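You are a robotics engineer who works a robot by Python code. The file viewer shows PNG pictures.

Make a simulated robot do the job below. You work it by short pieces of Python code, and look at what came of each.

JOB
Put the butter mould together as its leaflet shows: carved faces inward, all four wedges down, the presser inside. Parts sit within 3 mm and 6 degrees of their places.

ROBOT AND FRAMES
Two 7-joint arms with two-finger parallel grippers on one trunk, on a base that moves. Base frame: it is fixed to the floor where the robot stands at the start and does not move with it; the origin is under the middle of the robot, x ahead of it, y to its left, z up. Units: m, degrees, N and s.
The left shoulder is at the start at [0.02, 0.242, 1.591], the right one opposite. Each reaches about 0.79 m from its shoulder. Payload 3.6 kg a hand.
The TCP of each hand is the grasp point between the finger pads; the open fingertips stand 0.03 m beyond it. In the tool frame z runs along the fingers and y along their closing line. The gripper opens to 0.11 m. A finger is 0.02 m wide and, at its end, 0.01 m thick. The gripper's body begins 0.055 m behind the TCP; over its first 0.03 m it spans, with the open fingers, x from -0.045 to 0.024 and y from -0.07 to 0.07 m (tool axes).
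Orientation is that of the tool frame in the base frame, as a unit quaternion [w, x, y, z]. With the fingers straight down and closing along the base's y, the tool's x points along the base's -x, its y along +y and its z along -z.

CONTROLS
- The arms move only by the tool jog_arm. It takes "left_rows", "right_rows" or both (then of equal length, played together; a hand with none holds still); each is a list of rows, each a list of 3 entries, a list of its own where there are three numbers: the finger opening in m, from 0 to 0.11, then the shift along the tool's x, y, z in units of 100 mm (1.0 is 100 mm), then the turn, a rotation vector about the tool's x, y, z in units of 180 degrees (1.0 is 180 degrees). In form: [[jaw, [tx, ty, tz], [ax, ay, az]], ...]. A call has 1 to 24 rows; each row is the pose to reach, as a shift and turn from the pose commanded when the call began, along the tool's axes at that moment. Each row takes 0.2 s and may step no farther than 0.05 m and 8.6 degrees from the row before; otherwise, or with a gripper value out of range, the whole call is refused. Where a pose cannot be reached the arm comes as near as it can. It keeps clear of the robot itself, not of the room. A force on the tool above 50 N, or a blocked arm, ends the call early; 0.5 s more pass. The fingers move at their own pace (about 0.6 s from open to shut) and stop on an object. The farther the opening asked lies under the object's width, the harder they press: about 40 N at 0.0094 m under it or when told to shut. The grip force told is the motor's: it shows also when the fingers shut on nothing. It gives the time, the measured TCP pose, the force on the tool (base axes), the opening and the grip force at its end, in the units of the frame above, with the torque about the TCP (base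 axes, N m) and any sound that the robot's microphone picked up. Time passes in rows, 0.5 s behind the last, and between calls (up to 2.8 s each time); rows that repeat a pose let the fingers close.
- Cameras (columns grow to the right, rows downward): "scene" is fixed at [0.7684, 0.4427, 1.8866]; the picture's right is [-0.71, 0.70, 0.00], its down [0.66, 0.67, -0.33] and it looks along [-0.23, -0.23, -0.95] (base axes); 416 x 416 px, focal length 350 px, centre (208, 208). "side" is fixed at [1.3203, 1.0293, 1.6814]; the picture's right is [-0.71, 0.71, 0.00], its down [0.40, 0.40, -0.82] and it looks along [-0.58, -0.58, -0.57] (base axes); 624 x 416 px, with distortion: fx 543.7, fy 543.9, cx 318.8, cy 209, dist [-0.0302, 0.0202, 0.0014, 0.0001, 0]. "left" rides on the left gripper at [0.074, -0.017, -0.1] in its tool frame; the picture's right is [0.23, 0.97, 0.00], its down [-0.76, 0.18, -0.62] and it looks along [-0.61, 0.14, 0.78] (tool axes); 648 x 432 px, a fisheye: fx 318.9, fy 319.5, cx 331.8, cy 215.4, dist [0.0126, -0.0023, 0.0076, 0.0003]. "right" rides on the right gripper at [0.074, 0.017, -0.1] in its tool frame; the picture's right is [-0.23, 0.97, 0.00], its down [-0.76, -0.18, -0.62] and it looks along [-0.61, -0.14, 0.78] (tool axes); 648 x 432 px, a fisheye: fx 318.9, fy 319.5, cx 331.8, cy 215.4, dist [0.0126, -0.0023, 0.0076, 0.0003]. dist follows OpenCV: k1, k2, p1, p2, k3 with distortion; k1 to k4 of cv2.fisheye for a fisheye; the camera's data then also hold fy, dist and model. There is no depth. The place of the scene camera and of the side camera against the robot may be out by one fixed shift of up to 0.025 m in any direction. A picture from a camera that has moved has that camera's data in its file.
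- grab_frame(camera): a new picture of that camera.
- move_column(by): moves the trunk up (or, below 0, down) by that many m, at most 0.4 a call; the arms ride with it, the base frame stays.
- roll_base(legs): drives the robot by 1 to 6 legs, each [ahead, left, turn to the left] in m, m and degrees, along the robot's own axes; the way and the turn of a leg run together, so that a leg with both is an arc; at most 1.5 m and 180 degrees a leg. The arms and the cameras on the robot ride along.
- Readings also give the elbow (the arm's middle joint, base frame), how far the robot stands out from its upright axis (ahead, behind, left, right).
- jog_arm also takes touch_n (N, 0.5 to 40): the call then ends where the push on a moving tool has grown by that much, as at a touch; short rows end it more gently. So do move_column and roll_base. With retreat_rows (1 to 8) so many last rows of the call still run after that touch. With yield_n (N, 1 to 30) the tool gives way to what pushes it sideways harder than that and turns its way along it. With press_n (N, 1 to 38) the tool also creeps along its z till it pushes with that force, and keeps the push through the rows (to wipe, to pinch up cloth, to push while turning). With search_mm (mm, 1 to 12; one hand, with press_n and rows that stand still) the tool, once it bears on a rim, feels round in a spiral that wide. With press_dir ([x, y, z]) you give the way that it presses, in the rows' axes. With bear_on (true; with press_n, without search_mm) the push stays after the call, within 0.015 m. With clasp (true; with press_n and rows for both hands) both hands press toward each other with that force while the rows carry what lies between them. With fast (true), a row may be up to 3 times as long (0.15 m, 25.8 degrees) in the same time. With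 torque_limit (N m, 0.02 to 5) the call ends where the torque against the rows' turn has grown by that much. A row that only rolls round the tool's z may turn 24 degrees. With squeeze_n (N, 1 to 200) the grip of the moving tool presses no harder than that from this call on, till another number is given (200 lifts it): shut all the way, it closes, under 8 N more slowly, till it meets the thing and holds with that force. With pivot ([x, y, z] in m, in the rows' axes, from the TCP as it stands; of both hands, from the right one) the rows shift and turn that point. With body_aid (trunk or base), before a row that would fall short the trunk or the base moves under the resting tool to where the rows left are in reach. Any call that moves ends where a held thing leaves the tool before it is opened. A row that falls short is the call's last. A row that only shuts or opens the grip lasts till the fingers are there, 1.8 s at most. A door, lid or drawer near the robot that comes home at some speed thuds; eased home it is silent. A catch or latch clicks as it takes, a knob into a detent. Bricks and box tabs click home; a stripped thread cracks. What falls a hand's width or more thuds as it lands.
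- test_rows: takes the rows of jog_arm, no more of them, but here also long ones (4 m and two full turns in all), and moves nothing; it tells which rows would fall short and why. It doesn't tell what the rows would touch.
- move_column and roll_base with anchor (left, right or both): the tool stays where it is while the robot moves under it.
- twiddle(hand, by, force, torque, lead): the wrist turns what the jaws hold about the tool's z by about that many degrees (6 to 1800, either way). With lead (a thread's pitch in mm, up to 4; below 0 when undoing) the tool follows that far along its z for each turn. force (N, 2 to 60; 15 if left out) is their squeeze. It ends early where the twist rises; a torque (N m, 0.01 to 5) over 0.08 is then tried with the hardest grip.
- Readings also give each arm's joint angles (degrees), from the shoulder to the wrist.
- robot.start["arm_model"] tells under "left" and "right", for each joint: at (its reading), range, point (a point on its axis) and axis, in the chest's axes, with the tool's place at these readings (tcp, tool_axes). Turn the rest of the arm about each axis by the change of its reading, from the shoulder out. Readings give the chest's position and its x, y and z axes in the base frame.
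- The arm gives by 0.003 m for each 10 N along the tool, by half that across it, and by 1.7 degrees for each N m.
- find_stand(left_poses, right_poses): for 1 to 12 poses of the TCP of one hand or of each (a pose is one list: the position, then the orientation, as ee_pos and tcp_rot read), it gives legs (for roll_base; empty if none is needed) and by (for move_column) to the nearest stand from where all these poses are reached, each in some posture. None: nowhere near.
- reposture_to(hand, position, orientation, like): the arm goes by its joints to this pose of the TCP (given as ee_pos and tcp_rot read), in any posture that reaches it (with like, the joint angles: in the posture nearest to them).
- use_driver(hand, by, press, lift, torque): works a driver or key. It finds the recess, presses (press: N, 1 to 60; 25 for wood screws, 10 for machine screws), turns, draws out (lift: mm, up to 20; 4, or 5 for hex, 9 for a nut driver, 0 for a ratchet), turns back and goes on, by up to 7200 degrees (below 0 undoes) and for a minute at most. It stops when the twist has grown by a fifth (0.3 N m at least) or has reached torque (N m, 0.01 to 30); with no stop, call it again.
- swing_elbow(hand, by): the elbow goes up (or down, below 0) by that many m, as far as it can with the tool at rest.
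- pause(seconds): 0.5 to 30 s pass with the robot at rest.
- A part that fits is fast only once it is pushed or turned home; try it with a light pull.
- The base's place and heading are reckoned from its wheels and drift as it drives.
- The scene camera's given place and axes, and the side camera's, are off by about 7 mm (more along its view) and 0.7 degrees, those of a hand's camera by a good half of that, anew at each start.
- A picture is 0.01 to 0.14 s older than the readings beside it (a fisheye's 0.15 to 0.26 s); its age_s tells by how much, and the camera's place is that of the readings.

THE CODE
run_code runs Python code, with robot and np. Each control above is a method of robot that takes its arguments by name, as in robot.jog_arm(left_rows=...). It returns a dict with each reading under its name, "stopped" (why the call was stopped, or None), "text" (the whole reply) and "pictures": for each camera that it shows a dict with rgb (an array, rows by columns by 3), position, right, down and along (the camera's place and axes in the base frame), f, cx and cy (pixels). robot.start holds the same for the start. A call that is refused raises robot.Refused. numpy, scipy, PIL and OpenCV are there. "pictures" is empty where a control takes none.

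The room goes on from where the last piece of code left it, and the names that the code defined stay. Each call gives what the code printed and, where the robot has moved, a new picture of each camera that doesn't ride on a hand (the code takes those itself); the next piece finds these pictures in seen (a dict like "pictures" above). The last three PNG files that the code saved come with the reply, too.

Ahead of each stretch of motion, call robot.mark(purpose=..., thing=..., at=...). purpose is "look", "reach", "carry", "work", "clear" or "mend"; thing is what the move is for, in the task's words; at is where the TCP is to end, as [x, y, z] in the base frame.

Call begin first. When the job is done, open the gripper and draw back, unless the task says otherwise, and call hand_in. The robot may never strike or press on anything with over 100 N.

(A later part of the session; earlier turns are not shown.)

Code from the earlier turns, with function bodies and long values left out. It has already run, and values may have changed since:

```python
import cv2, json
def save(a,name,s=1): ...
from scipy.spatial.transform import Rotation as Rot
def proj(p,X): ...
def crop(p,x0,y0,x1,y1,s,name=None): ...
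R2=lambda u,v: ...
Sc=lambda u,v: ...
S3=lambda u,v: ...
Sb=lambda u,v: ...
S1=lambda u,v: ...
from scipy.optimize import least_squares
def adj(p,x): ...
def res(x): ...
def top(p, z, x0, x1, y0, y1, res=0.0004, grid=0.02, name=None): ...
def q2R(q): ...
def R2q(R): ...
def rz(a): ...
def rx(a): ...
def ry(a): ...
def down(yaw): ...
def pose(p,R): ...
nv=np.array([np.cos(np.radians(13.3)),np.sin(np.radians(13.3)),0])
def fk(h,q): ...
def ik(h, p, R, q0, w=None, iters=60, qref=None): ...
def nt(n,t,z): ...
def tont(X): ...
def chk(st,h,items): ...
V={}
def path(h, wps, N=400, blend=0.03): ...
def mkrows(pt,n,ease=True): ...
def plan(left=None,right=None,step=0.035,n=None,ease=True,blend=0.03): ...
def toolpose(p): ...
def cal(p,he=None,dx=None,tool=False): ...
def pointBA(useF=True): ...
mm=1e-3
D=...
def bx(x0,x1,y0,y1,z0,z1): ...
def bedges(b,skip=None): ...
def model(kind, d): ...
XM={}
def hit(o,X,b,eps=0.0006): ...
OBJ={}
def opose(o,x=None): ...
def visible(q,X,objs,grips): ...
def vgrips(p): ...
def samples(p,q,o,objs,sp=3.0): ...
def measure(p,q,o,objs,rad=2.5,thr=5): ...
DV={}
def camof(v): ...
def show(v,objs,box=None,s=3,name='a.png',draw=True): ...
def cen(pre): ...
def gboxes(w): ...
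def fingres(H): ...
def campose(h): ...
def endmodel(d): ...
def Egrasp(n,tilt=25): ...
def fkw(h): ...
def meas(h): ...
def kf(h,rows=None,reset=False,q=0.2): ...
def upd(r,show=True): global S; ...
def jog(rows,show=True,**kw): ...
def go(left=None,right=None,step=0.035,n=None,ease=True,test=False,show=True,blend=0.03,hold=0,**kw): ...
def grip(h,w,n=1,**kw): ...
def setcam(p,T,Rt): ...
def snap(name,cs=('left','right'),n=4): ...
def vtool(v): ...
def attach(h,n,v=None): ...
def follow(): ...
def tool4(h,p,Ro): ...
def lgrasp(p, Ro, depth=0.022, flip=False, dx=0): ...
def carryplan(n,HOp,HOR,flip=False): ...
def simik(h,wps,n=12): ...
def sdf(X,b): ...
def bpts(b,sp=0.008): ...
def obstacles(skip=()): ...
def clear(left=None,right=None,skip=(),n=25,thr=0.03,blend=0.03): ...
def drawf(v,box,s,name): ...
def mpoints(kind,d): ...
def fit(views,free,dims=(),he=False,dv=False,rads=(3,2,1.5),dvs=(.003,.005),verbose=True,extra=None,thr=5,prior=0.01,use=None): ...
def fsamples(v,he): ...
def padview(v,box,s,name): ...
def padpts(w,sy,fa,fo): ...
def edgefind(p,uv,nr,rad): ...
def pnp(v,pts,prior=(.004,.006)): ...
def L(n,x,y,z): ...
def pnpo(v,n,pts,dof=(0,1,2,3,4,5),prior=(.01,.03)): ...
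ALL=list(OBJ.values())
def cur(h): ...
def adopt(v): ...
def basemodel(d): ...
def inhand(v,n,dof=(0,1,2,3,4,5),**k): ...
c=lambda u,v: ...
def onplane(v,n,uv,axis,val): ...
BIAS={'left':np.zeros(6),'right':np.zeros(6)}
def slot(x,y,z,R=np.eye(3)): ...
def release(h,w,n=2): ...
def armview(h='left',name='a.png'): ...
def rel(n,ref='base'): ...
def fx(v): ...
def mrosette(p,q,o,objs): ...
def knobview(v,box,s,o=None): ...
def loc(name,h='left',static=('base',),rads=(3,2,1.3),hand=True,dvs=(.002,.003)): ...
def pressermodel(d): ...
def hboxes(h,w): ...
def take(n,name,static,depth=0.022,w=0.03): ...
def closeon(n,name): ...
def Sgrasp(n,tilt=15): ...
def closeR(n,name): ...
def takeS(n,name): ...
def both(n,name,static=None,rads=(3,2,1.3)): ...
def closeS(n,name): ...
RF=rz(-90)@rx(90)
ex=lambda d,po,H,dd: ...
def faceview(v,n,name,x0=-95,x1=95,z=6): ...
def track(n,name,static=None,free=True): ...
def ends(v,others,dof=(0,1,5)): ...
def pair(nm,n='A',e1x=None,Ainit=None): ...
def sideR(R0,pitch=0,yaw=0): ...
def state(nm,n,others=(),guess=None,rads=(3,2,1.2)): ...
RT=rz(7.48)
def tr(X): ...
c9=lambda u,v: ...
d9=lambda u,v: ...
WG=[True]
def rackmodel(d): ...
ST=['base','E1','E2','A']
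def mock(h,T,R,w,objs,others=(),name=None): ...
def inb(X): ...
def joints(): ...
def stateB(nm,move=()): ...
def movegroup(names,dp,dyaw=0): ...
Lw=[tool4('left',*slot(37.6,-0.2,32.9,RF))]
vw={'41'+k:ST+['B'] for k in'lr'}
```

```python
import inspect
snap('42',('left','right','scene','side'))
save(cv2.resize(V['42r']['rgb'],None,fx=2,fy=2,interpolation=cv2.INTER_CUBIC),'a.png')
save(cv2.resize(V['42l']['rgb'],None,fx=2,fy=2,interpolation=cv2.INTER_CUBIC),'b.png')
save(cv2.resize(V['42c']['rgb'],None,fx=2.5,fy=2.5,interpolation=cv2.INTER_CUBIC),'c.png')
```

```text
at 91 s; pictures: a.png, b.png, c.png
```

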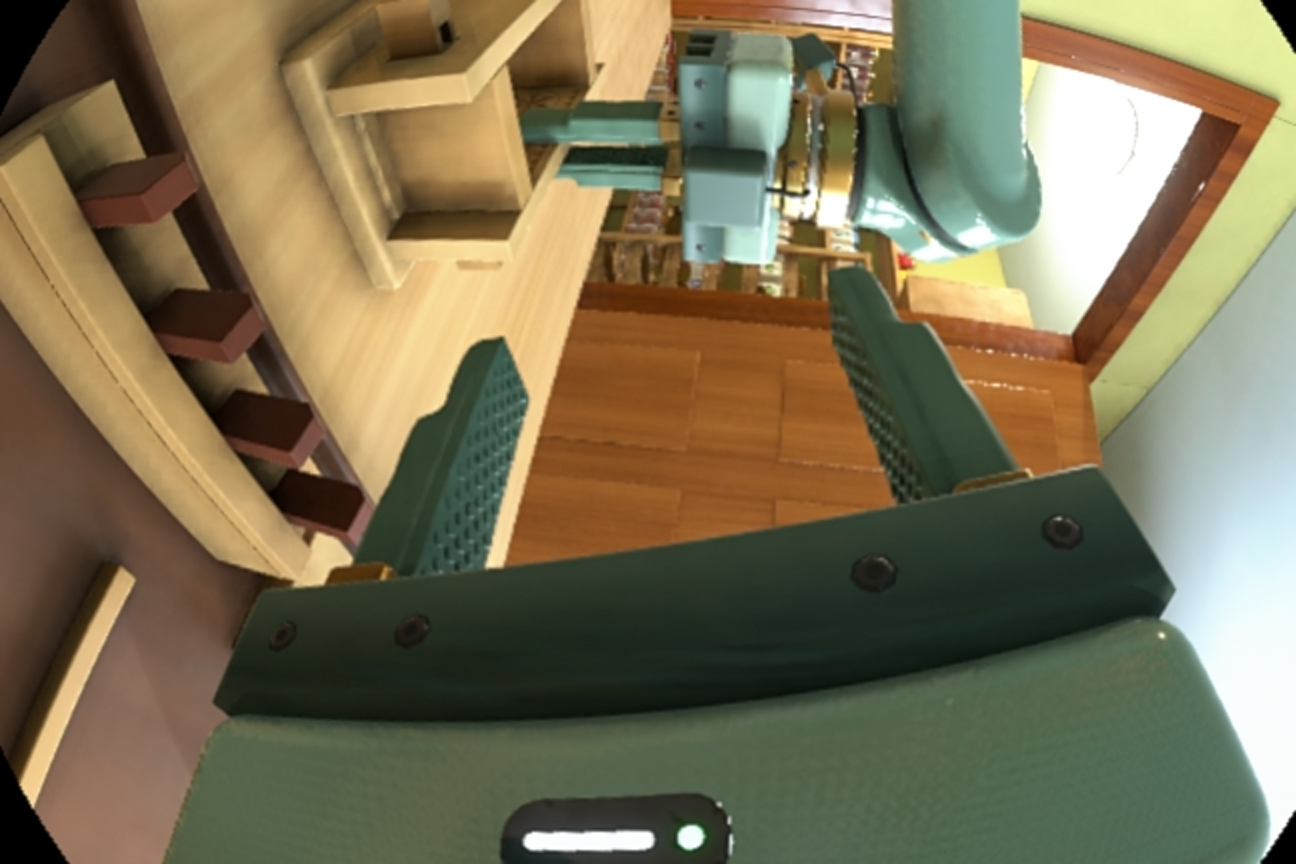

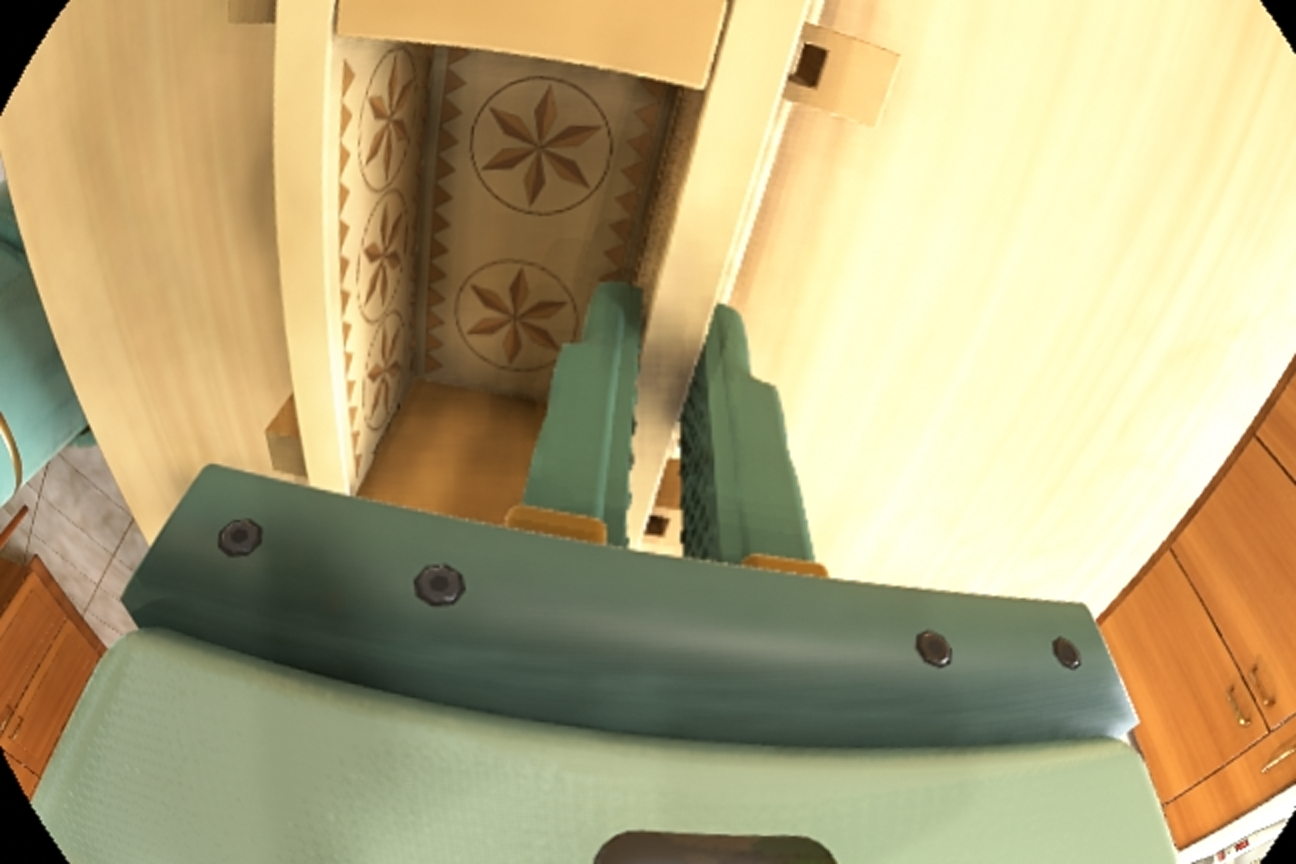

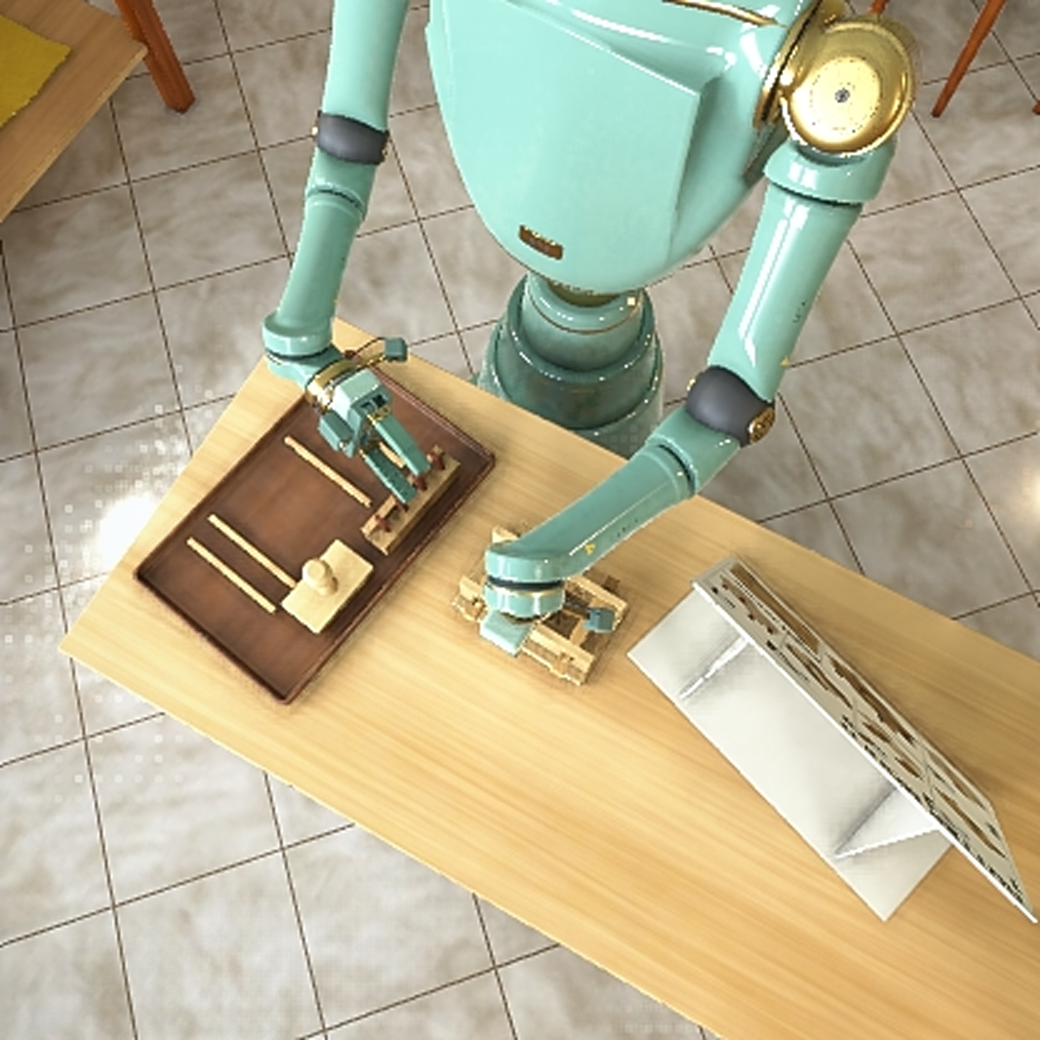

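```python
def rk(x,y,z): return np.array([0.588,0.078,0.805])+RT@np.array([x,y,z])*mm
def autocrop(v,pts,m=8,W=640,H=480):
    q=camof(v) if v[-1] in 'lr' else V[v];uv=proj(q,np.array(pts));h,w=V[v]['rgb'].shape[:2]
    x0,y0=np.maximum(uv.min(0)-m,0).astype(int);x1,y1=np.minimum(uv.max(0)+m,[w,h]).astype(int)
    if x1-x0<10 or y1-y0<10: return None,None
    s=min(W/(x1-x0),H/(y1-y0))
    a=crop(V[v],x0,y0,x1,y1,s);o=np.zeros((H,W,3),np.uint8);o[:a.shape[0],:a.shape[1]]=a[:H,:W]
    o=(255*(o/255.)**0.7).astype(np.uint8)
    cv2.putText(o,v,(5,20),0,0.7,(255,255,255),2)
    return o,(x0,y0,s)
P_=[rk(x,y,z) for x in(-70,0,70) for y in(-20,20) for z in(25,70)]
ims=[]
for v in V:
    if v=='mock' or v[-1] not in 'lr': continue
    q=camof(v);c=rk(0,0,50);d=c-q['position'];uv=proj(q,c)
    if 0<uv[0]<648 and 0<uv[1]<432 and d@q['along']>0: print(v,np.round(uv),tr(q['position']),round(np.linalg.norm(d),3))
ims=[autocrop(v,P_)[0] for v in ['2l','3l','18r','22r','25r','30r','32r','33r']]
save(np.vstack([np.hstack(ims[:2]),np.hstack(ims[2:4])]),'a.png');save(np.vstack([np.hstack(ims[4:6]),np.hstack(ims[6:8])]),'b.png')
```

```text
1l [141.  71.] [-144.6  209.5  423.6] 0.452
1r [422. 132.] [-171.   -98.6  425.2] 0.424
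2l [ 52. 128.] [-144.6  209.5  253.9] 0.326
2r [466. 213.] [-172.1  -97.9  255.6] 0.285
3l [109.  36.] [-57.4 151.2 263.1] 0.268
4l [112.  37.] [-57.5 149.6 263.7] 0.267
7l [285.   2.] [-71.1  93.9 323.9] 0.298
7r [108. 317.] [-134.7   -8.6  168.1] 0.179
8l [282.   1.] [-71.8  97.1 323.8] 0.299
8r [112. 307.] [-133.8  -14.6  166.8] 0.178
9l [287.   2.] [-63.1  84.1 286.4] 0.259
9r [113. 307.] [-134.   -14.8  166.7] 0.178
10l [289.   3.] [-63.   81.9 286. ] 0.258
10r [111. 317.] [-134.8   -9.5  167.3] 0.179
11l [276.   7.] [-63.4  88.5 286.9] 0.261
14l [284.   1.] [-71.8  94.1 320.7] 0.295
15l [284.   1.] [-72.1  93.9 320.8] 0.296
15r [108. 314.] [-132.   -10.8  164.9] 0.175
16l [280.   4.] [-64.7  85.4 285.8] 0.259
17l [277.   4.] [-64.9  87.1 285.3] 0.259
18l [63. 56.] [-52.1 128.7 187.2] 0.195
18r [590. 208.] [-162.4 -144.7  142.8] 0.236
19l [51. 61.] [-50.8 128.  177.7] 0.188
20l [286.   3.] [-72.3  93.6 321.2] 0.296
20r [616. 233.] [-149.8 -142.3  116.1] 0.217
21r [618. 233.] [-149.6 -143.3  116.4] 0.218
22l [285.   3.] [-72.6  95.1 322.5] 0.298
22r [ 97. 290.] [-115.3  -33.8  172.2] 0.171
23l [280.   4.] [-63.2  85.  282.9] 0.256
23r [ 97. 290.] [-114.9  -33.6  172. ] 0.171
24l [281.   4.] [-63.4  84.  283.3] 0.256
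24r [ 97. 291.] [-114.9  -33.5  171.8] 0.171
25r [189. 285.] [-152.  -113.8  160.3] 0.22
26r [189. 286.] [-152.3 -113.6  160. ] 0.22
27r [189. 286.] [-152.4 -113.6  160. ] 0.22
28r [189. 286.] [-152.5 -113.7  160.1] 0.22
29r [189. 286.] [-152.6 -113.   160.2] 0.22
30l [285.   4.] [-73.2  92.5 321.7] 0.296
30r [485. 229.] [-163.   -64.2  143.3] 0.198
31r [506. 263.] [-153.3  -65.4  115.8] 0.179
32r [506. 262.] [-153.3  -66.1  116. ] 0.18
33r [ 96. 299.] [-116.8  -29.9  172.1] 0.172
33l [285.   3.] [-72.4  92.  321.9] 0.296
34l [279.   2.] [-62.1  86.5 284.2] 0.257
34r [ 96. 302.] [-115.9  -28.5  170.7] 0.17
35l [278.   1.] [-61.1  86.7 283.8] 0.257
35r [ 95. 300.] [-116.7  -29.3  172. ] 0.171
36l [174. 290.] [ 74.5 296.  234.5] 0.357
37l [156. 335.] [ 74.6 294.4 177.9] 0.33
37r [118. 184.] [-89.5 -81.  171.6] 0.171
38l [164. 340.] [ 66.3 290.7 176.8] 0.324
38r [119. 184.] [-89.9 -81.1 171.7] 0.172
39l [172. 342.] [ 59.3 289.2 177.6] 0.322
39r [119. 184.] [-89.4 -81.2 171.7] 0.171
40l [203. 347.] [ 28.2 286.  177.9] 0.315
40r [119. 184.] [-89.4 -81.3 171.7] 0.172
41l [210. 351.] [ 21.1 285.9 177.2] 0.314
41r [119. 184.] [-89.4 -81.3 171.7] 0.172
42l [210. 351.] [ 21.1 285.9 177.2] 0.314
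42r [119. 184.] [-89.4 -81.3 171.7] 0.172
at 91 s; pictures: a.png, b.png
```

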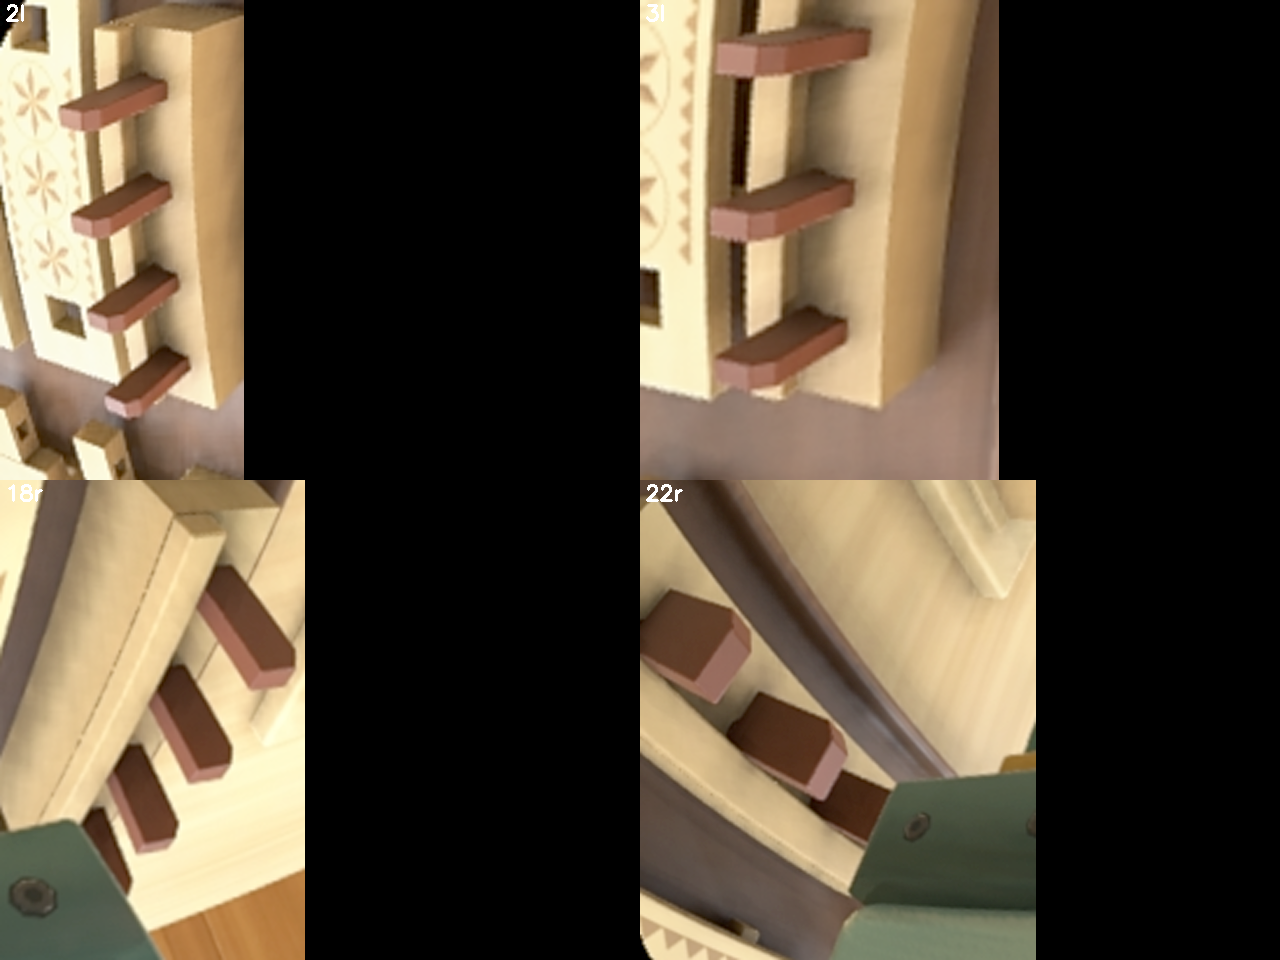

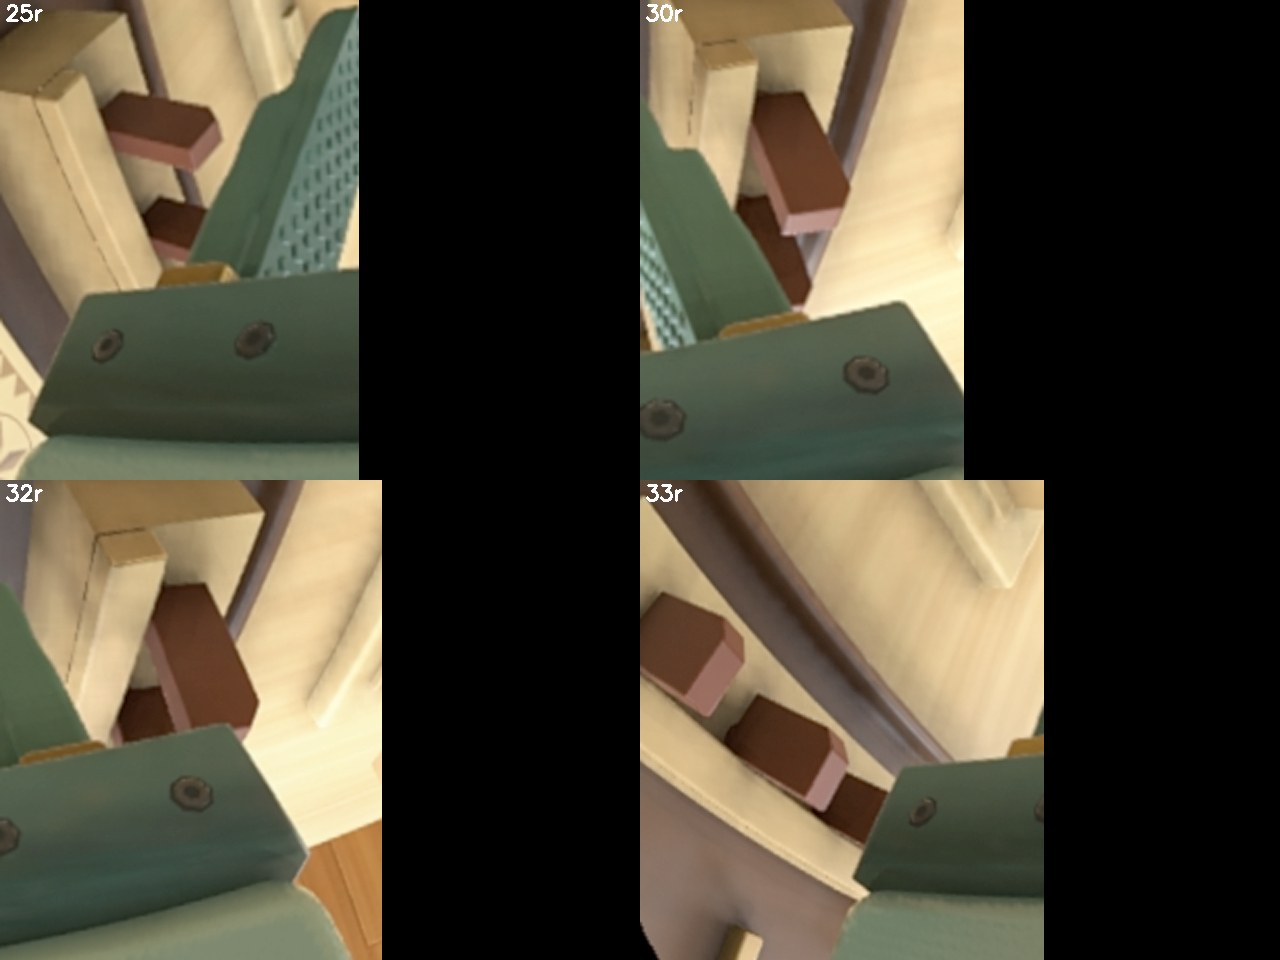

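```python
def zoom(v,box,s,g=0.6,grid=10,name=None,pts=()):
    x0,y0,x1,y1=box;a=crop(V[v],x0,y0,x1,y1,s);a=(255*(a/255.)**g).astype(np.uint8).copy()
    if grid:
        for x in range(int(np.ceil(x0/grid))*grid,x1,grid): cv2.line(a,(int((x-x0)*s),0),(int((x-x0)*s),8),(0,0,255),1);cv2.putText(a,str(x),(int((x-x0)*s)+2,20),0,0.4,(0,0,255),1)
        for y in range(int(np.ceil(y0/grid))*grid,y1,grid): cv2.line(a,(0,int((y-y0)*s)),(8,int((y-y0)*s)),(0,0,255),1);cv2.putText(a,str(y),(10,int((y-y0)*s)+4),0,0.4,(0,0,255),1)
    for u in pts: cv2.circle(a,tuple(((np.array(u)-[x0,y0])*s).astype(int).tolist()),2,(0,255,0),-1)
    if name: save(a,name)
    return a
zoom('42r',(20,60,200,280),5,name='a.png')
a=zoom('33r',(0,160,160,360),5);b=zoom('32r',(470,130,570,330),5)
save(np.hstack([a,b]),'b.png')
zoom('3l',(70,0,150,130),8,name='c.png');
```

```text
at 91 s; pictures: a.png, b.png, c.png
```

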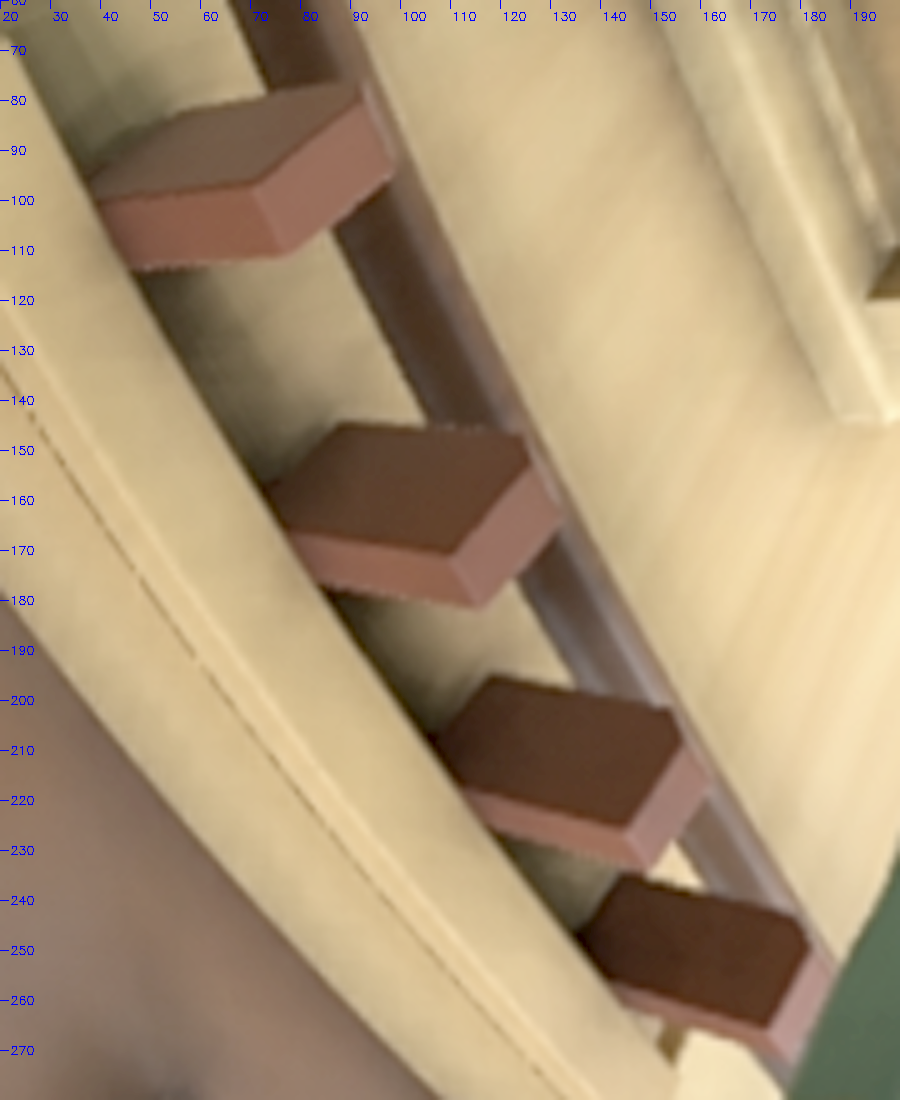

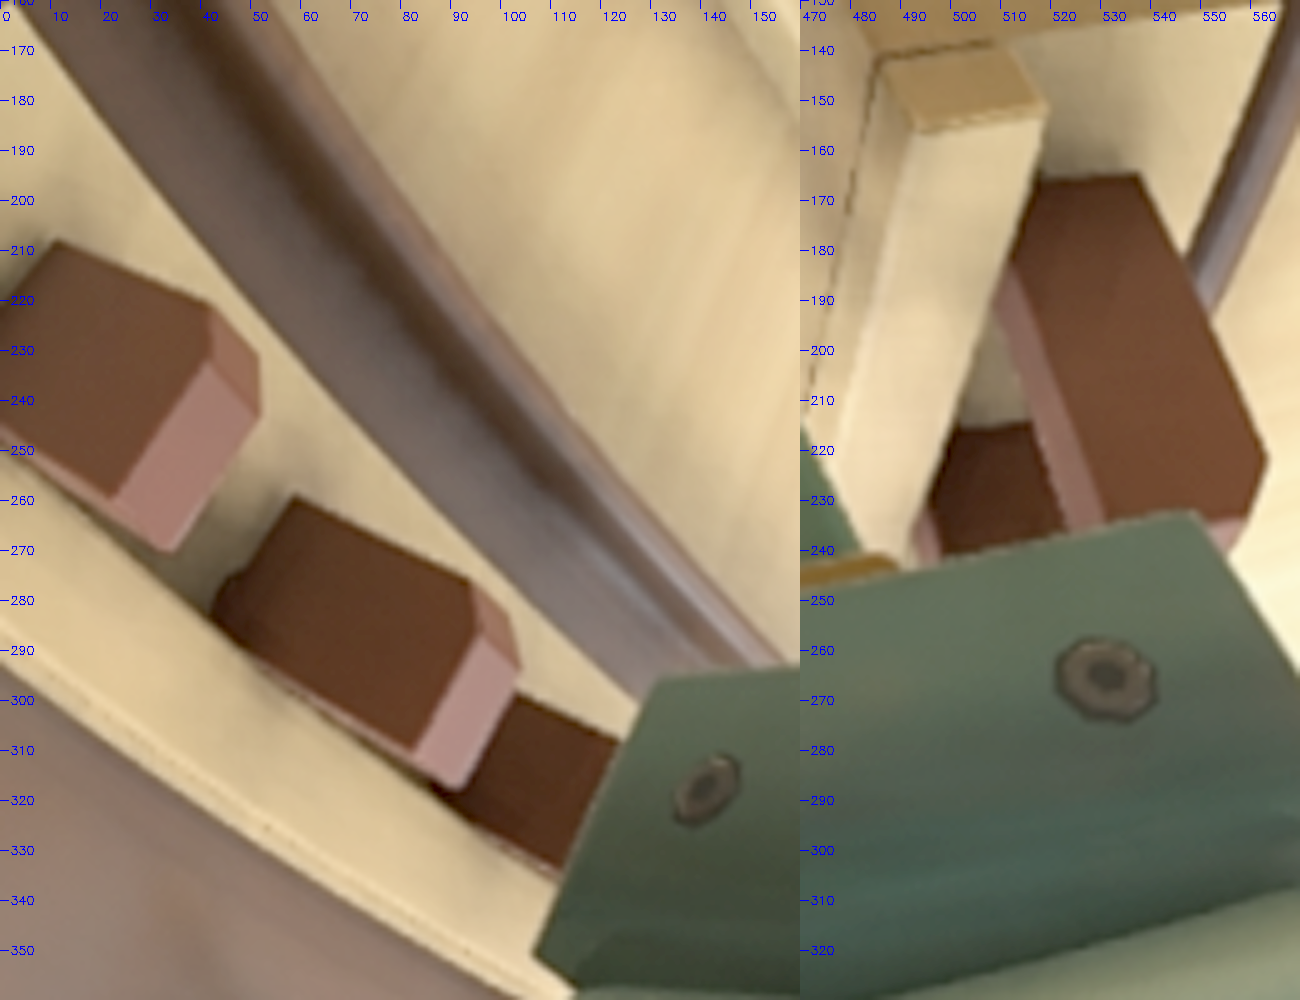

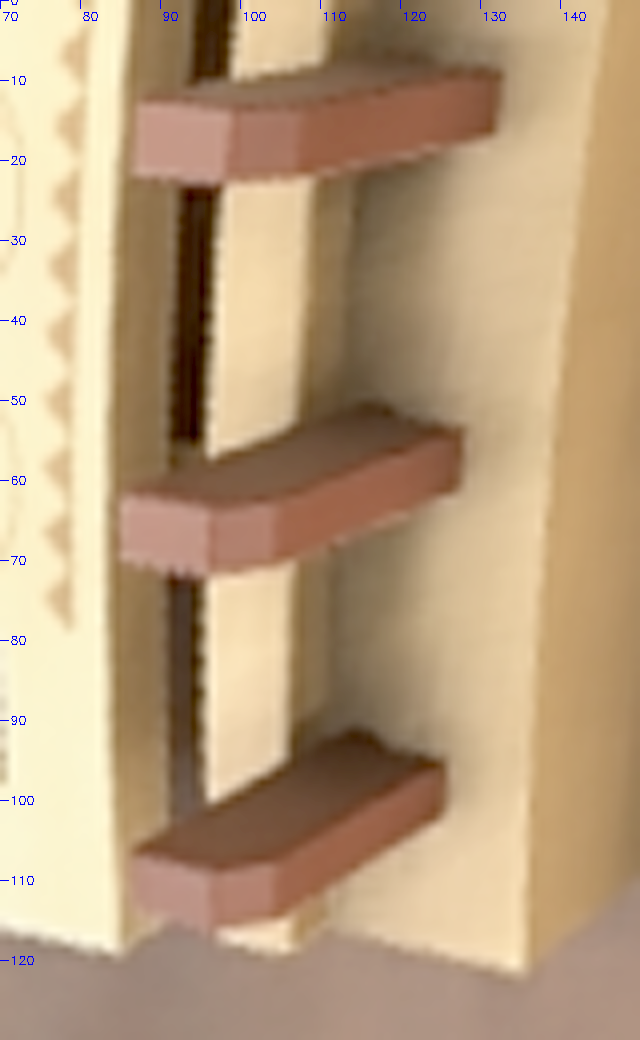

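```python
D.update(wt=7.0,ww=15.0,wh=34.0,wcy=4.0,wcz=5.0,ws=9.5,ws2=6.0,wl=28.0)
SHK=[False]
def wprof(d): return [(0,0),(0,d['wh']),(d['ww']-d['wcy'],d['wh']),(d['ww'],d['wh']-d['wcz']),(d['ww'],0)]
def wedgemodel(d):
    t=d['wt']/2;pr=wprof(d);E=[]
    for s in(-t,t):
        for a,b in zip(pr[:-1],pr[1:]): E.append([(s,*a),(s,*b)])
        E.append([(s,d['ww'],0),(s,d['ws']+1,0)])
    for a in pr[1:]: E.append([(-t,*a),(t,*a)])
    B=[bx(-t,t,0,d['ww'],0,d['wh']-d['wcz']),bx(-t,t,0,d['ww']-d['wcy'],d['wh']-d['wcz'],d['wh'])]
    if SHK[0]:
        sp=[(0,0),(0,-d['wl']),(d['ws2'],-d['wl']),(d['ws'],0)]
        for s in(-t,t):
            for a,b in zip(sp[:-1],sp[1:]): E.append([(s,*a),(s,*b)])
        for a in sp[1:3]: E.append([(-t,*a),(t,*a)])
        B.append(bx(-t,t,0,d['ws2'],-d['wl'],0))
    return B,np.array(E,float)*mm
XM['wedge']=wedgemodel
obs={'42r':[(0,1,-1,70.4,96.6),(0,1,1,77,111.4),(0,2,-1,92,79.6),(0,2,1,99.6,94.4),(1,1,-1,110.6,171),(1,1,1,116.4,181.6),(1,2,-1,126.6,152.4),(1,2,1,132.4,163.4),(1,3,-1,124.4,147),(1,4,-1,88,144.4),(2,1,-1,144.6,225.2),(2,1,1,149.6,234),(2,2,-1,156.8,207.6),(2,3,-1,154,201.4),(2,4,-1,118.6,194.8),(3,1,-1,173.6,265.6),(3,2,-1,182,249),(3,3,-1,179,243),(3,4,-1,144,234.8)],
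'33r':[(0,1,-1,22.6,259.6),(0,1,1,34,270.4),(0,2,-1,42,232.2),(0,2,1,52.4,242.8),(0,3,-1,42,220.6),(0,3,1,52,231.6),(0,4,-1,11,207.8),(1,1,-1,83,310.6),(1,1,1,92.2,318),(1,2,-1,96.2,286.4),(1,2,1,104.4,293.6),(1,3,-1,94.4,276),(1,4,-1,58.8,258.8)],
'3l':[(0,1,-1,86.9,12.75),(0,1,1,86.75,22),(0,2,-1,99.4,13.5),(0,2,1,98.5,22.9),(0,3,-1,108.3,13.3),(0,3,1,107.5,22.4),(0,4,-1,132.8,8.75),(0,4,1,132.3,16.5),(1,1,-1,85.1,61.6),(1,1,1,85.1,70.1),(1,2,-1,96.5,63.1),(1,2,1,96.3,71.9),(1,3,-1,104.9,62.6),(1,3,1,104.6,71),(1,4,-1,128,53.4),(1,4,1,127.6,60.75),(2,1,-1,86.6,106.5),(2,1,1,87,114.1),(2,2,-1,96.6,108.6),(2,2,1,96.9,116.3),(2,3,-1,104.6,107.8),(2,3,1,104.6,115.1),(2,4,-1,125.6,95.4),(2,4,1,125.75,101.9)]}
ks=['wt','ww','wh','wcy','wcz']
def un_(x):
    d=dict(D);d.update(dict(zip(ks,x[:5])));return d,[rk(x[5]+i*x[8],x[6]+i*x[9],x[7]) for i in range(4)]
def res_(x):
    d,ps=un_(x);pr=wprof(d);r=[]
    for j,(v,o) in enumerate(obs.items()):
        q=cal(V[v],None,DV.get(v,np.zeros(6))+np.r_[x[10+3*j:13+3*j]*mm,0,0,0])
        for i,k,s,u,w in o: r+=list((proj(q,ps[i]+RT@np.array([s*d['wt']/2,*pr[k]])*mm)-[u,w])/0.4)
        r+=list(x[10+3*j:13+3*j]/1.0)
    return np.array(r)
s_=least_squares(res_,np.r_[7,15,34,4,5,-54,-7,30,36,0,np.zeros(9)]);print(s_.x.round(2),np.sqrt(np.mean(s_.fun**2)))
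d_,ps_=un_(s_.x);D.update({k:float(d_[k]) for k in ks})
for i in range(4): OBJ['W%d'%i]=dict(k='wedge',p=ps_[i],R=RT.copy())
WG[0]=False
ALL=list(OBJ.values())
print(tr(OBJ['rack']['p']))
```

```text
[  6.5   17.22  33.85   5.01   4.24 -39.99 -10.87  30.74  36.79  -0.07
  12.05   0.38   0.23  11.41   1.76  -0.29 -23.46  -2.14   0.06] 3.412696506927741
[ 2. -2.  0.]
at 91 s; pictures: none, as the robot has not moved
```

```python
obs['3l']=[(i+1,k,s,u,w) for i,k,s,u,w in obs['3l']]
s_=least_squares(res_,np.r_[7,15,34,4,5,-54,-7,30,36,0,np.zeros(9)]);print(s_.x.round(2),np.sqrt(np.mean(s_.fun**2)))
d_,ps_=un_(s_.x);D.update({k:float(d_[k]) for k in ks})
for i in range(4): OBJ['W%d'%i]=dict(k='wedge',p=ps_[i],R=RT.copy())
ALL=list(OBJ.values())
WN=['W0','W1','W2','W3']
ims=[]
for v,box in [('42r',(20,60,200,280)),('33r',(0,160,180,380)),('3l',(30,0,210,220)),('18r',(468,100,648,320))]:
    ims.append(show(v,[OBJ[k] for k in WN+['rack']],box,3,name=None))
save(np.vstack([np.hstack(ims[:2]),np.hstack(ims[2:])]),'a.png')
```

```text
[ 6.400e+00  1.697e+01  3.345e+01  4.960e+00  4.210e+00 -5.274e+01
 -1.103e+01  3.279e+01  3.630e+01 -4.000e-02 -4.000e-02 -2.100e-01
  1.800e-01  8.000e-02  5.300e-01 -7.500e-01 -4.000e-02 -3.200e-01
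  5.700e-01] 2.135219532525872
at 91 s; pictures: a.png
```

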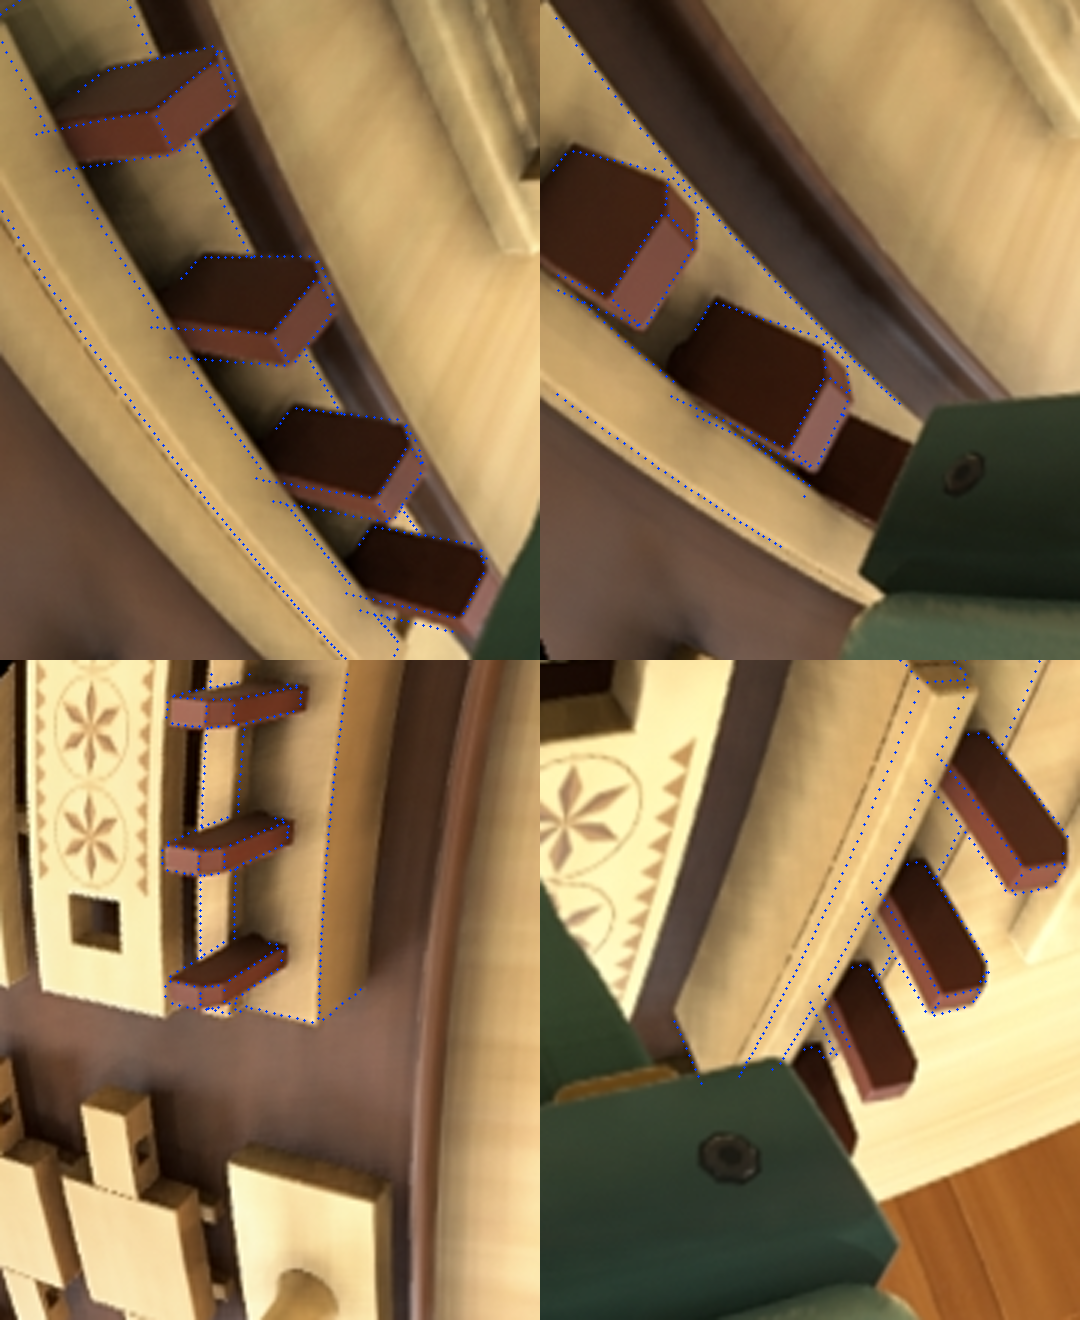

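```python
D.update(kz=41.0,ky=-9.5,kh=31.5)
follow()
vs={v:WN+['rack'] for v in ['2l','3l','18r','22r','25r','30r','32r','33r','42r','7r','21r','18l']}
bakDV={k:v.copy() for k,v in DV.items()}
D['wh2']=0.0
def wprof(d): return [(0,0),(0,d['wh']),(d['ww']-d['wcy'],d['wh']),(d['ww'],d['wh']-d['wcz']),(d['ww']-d['wh2'],0)]
fit(vs,{**{w:range(6) for w in WN},'rack':[0,1,2,5]},dims=['wt','ww','wh','wcy','wcz','wh2','kl','kw','ky','kz','kh'],dv=True,rads=(4,3,2,1.5,1.5),dvs=(.001,.003),prior=0.02)
for w in WN: print(w,tr(OBJ[w]['p']),Rot.from_matrix(RT.T@OBJ[w]['R']).as_euler('xyz',degrees=True).round(2))
ims=[]
for v,box in [('42r',(20,60,200,280)),('33r',(0,160,180,380)),('3l',(30,0,210,220)),('18r',(468,100,648,320))]:
    ims.append(show(v,[OBJ[k] for k in WN+['rack']],box,3,name=None))
save(np.vstack([np.hstack(ims[:2]),np.hstack(ims[2:])]),'a.png')
```

```text
n 2880 ros 0 rms 0.28
  W0 nt [ 0.5374 -0.0622  0.8366] rpy [4.08 0.06 7.85] sd [0.38 0.35 0.49 5.16 4.09 6.34]
  W1 nt [ 0.573  -0.0658  0.8365] rpy [4.17 0.33 6.93] sd [0.43 0.34 0.49 4.75 4.23 6.5 ]
  W2 nt [ 0.6088 -0.0695  0.8363] rpy [4.32 0.46 7.14] sd [0.5  0.36 0.5  6.93 5.93 8.23]
  W3 nt [ 0.6448 -0.0732  0.8365] rpy [3.89 0.07 7.58] sd [0.58 0.38 0.51 7.65 7.57 9.92]
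  rack nt [ 0.5917 -0.0611  0.8059] rpy [0.   0.   7.44] sd [ 0.45  0.33 11.55  1.17]
{'wt': 6.39, 'ww': 15.66, 'wh': 34.68, 'wcy': 4.1, 'wcz': 4.74, 'wh2': -0.02, 'kl': 73.98, 'kw': 19.11, 'ky': -7.43, 'kz': 38.51, 'kh': 30.99}
  2l [ 0.33  0.01  1.17 -1.79 -1.94 -0.04] sd [0.56 0.69 0.68 2.26 1.87 1.87]
  3l [ 0.05 -0.02  0.32 -0.74 -1.34 -0.63] sd [0.55 0.62 0.67 2.44 2.33 2.1 ]
  18r [-1.27 -0.38  0.67  2.16  3.33  1.15] sd [0.41 0.51 0.5  2.37 1.78 1.82]
  22r [-1.42 -2.45 -0.71  2.85  0.37  1.53] sd [0.39 0.38 0.4  2.11 2.27 1.54]
  25r [ 0.86  0.53  0.51  0.37 -0.38  1.73] sd [0.46 0.54 0.48 2.5  2.3  2.28]
  30r [-0.38  1.92  1.1   1.15 -0.14  1.96] sd [0.45 0.38 0.43 2.31 2.53 2.26]
  32r [ 0.71  0.06 -0.88 -3.37 -0.45 -1.32] sd [0.41 0.38 0.44 2.39 2.46 2.33]
  33r [ 0.73 -0.57 -1.93 -4.13 -0.88 -1.1 ] sd [0.4  0.38 0.41 2.17 2.37 1.64]
  42r [ 0.5   1.1  -1.04 -0.62 -0.75  1.17] sd [0.36 0.41 0.36 2.22 1.62 1.51]
  7r [ 0.4  -0.03  0.23  0.11 -1.11  0.71] sd [0.66 0.49 0.79 2.82 2.73 2.71]
  21r [-0.04 -0.33  0.78  1.74  0.81 -1.76] sd [0.45 0.6  0.54 2.45 2.39 2.32]
  18l [-0.46  0.19 -0.22 -0.82 -1.91 -1.52] sd [0.45 0.52 0.52 2.42 2.07 1.97]
W0 [-52.3  -8.2  31.6] [4.08 0.06 0.37]
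W1 [-16.5  -8.1  31.5] [ 4.17  0.33 -0.55]
W2 [19.5 -8.2 31.3] [ 4.32  0.46 -0.34]
W3 [55.7 -8.3 31.5] [3.89 0.07 0.1 ]
at 91 s; pictures: a.png
```

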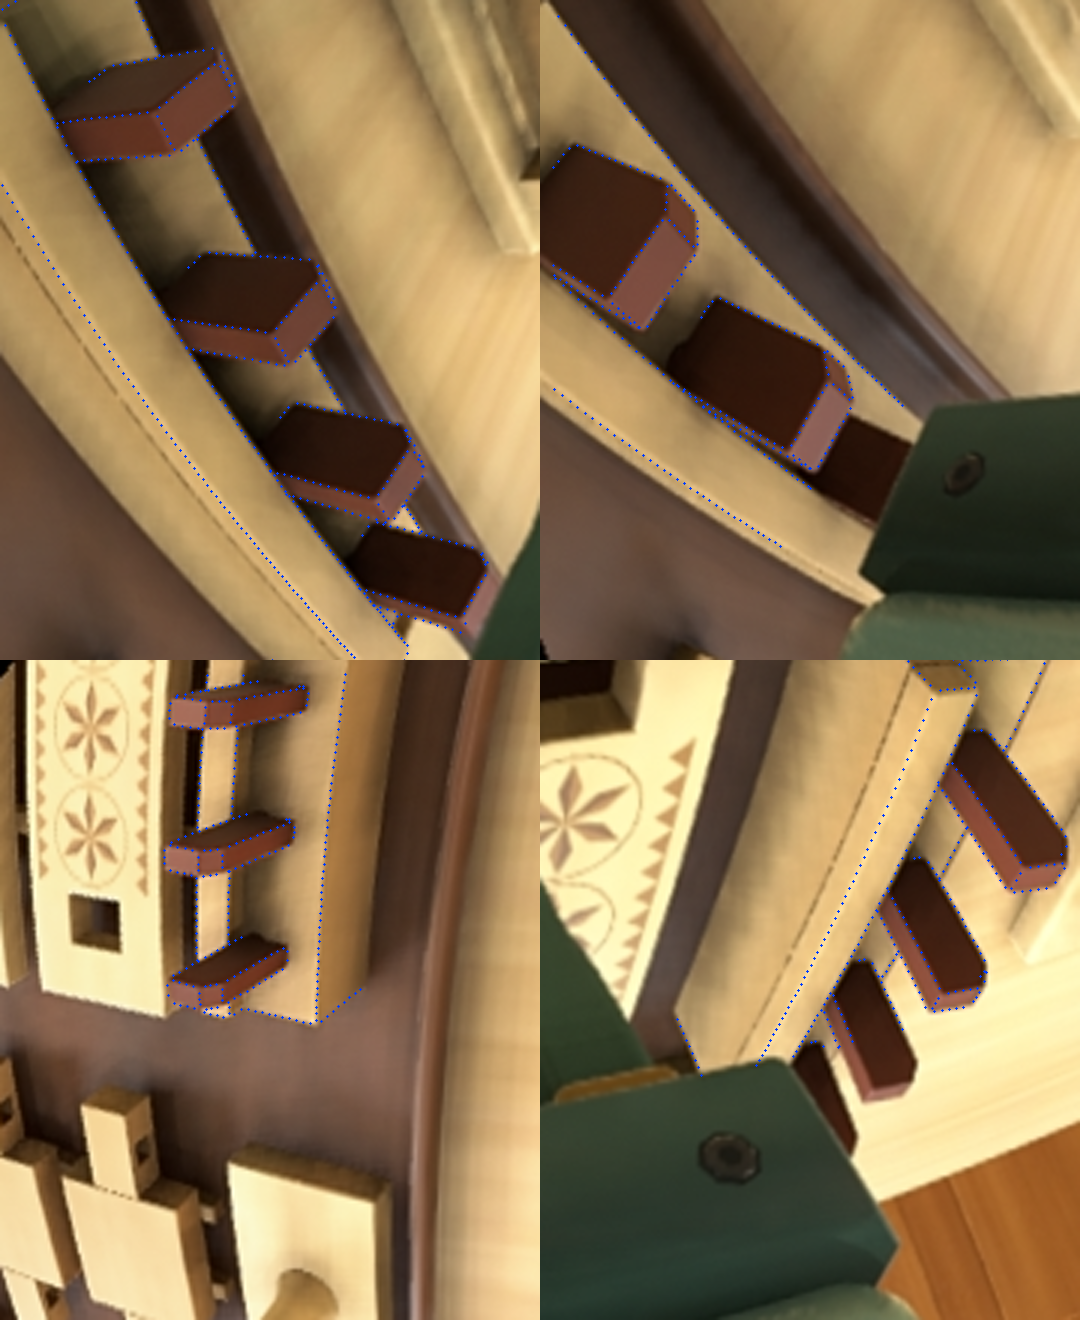

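```python
for v in ['2l','3l','18r','22r','25r','30r','32r','33r','7r','21r','18l']: pass
# tool in wedge frame: tool x = wedge +y, tool z = wedge -z
RW=np.array([[0,1,0],[1,0,0],[0,0,-1.]]).T   # columns: tool axes in wedge frame
print(np.linalg.det(RW))
GD=20;GY=11.5
def wgrasp(p,R,up=0): return p+R@np.array([0,GY,D['wh']-GD+30+up])*mm,R@RW
def wslot(side,end,up=0,out=0):
    # side -1 near,+1 far ; end +1 (E1) , -1 (E2)
    e=OBJ['E1' if end>0 else 'E2'];c=inb(e['p'])
    return slot(c[0]+side*(44.5+out),c[1],43.6+up,rz(90 if side<0 else -90))
print(cur('left')[1].round(2),wgrasp(OBJ['W0']['p'],OBJ['W0']['R'])[1].round(2))
print('right',tont(cur('right')[0]),[tont(c).round(2) for c in cur('right')[1].T])
for j in robot.start['arm_model']['left']['joints'] if 'joints' in robot.start['arm_model']['left'] else [robot.start['arm_model']['left']]: print(j)
```

```text
1.0
[[-0.23  0.97  0.  ]
 [ 0.97  0.23  0.  ]
 [ 0.    0.   -1.  ]] [[-0.14  0.99 -0.01]
 [ 0.99  0.14  0.07]
 [ 0.07 -0.   -1.  ]]
right [ 0.59507145 -0.05684352  0.9626051 ] [array([-0.94,  0.25, -0.22]), array([-0.17,  0.21,  0.96]), array([ 0.29,  0.94, -0.16])]
{'at': [11.31, 9.8, -11.95, 91.78, 56.19, -125.6, 56.52], 'range': [[-66.0, 170.0], [-23.0, 147.0], [-147.0, 147.0], [2.0, 144.0], [-164.0, 164.0], [-164.0, 164.0], [-172.0, 172.0]], 'point': [[0.0196, 0.1736, 0.0003], [0.0196, 0.2416, 0.0003], [0.0377, 0.2576, -0.0902], [0.1081, 0.2888, -0.2966], [0.2031, 0.2743, -0.3073], [0.3911, 0.2333, -0.2706], [0.3911, 0.2333, -0.3256]], 'axis': [[0.0, -1.0, -0.0001], [0.9805, 0.0, 0.1965], [-0.1936, -0.1703, 0.9662], [-0.1703, -0.964, -0.2041], [-0.9597, 0.2092, -0.1876], [-0.7229, -0.4777, 0.4992], [-0.0014, 0.0, 1.0]], 'slides': [False, False, False, False, False, False, False], 'tcp': [0.3913, 0.2333,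 -0.4606], 'tool_axes': [[-1.0, 0.0, -0.0014], [0.0, 1.0, 0.0], [0.0014, 0.0, -1.0]]}
at 91 s; pictures: none, as the robot has not moved
```

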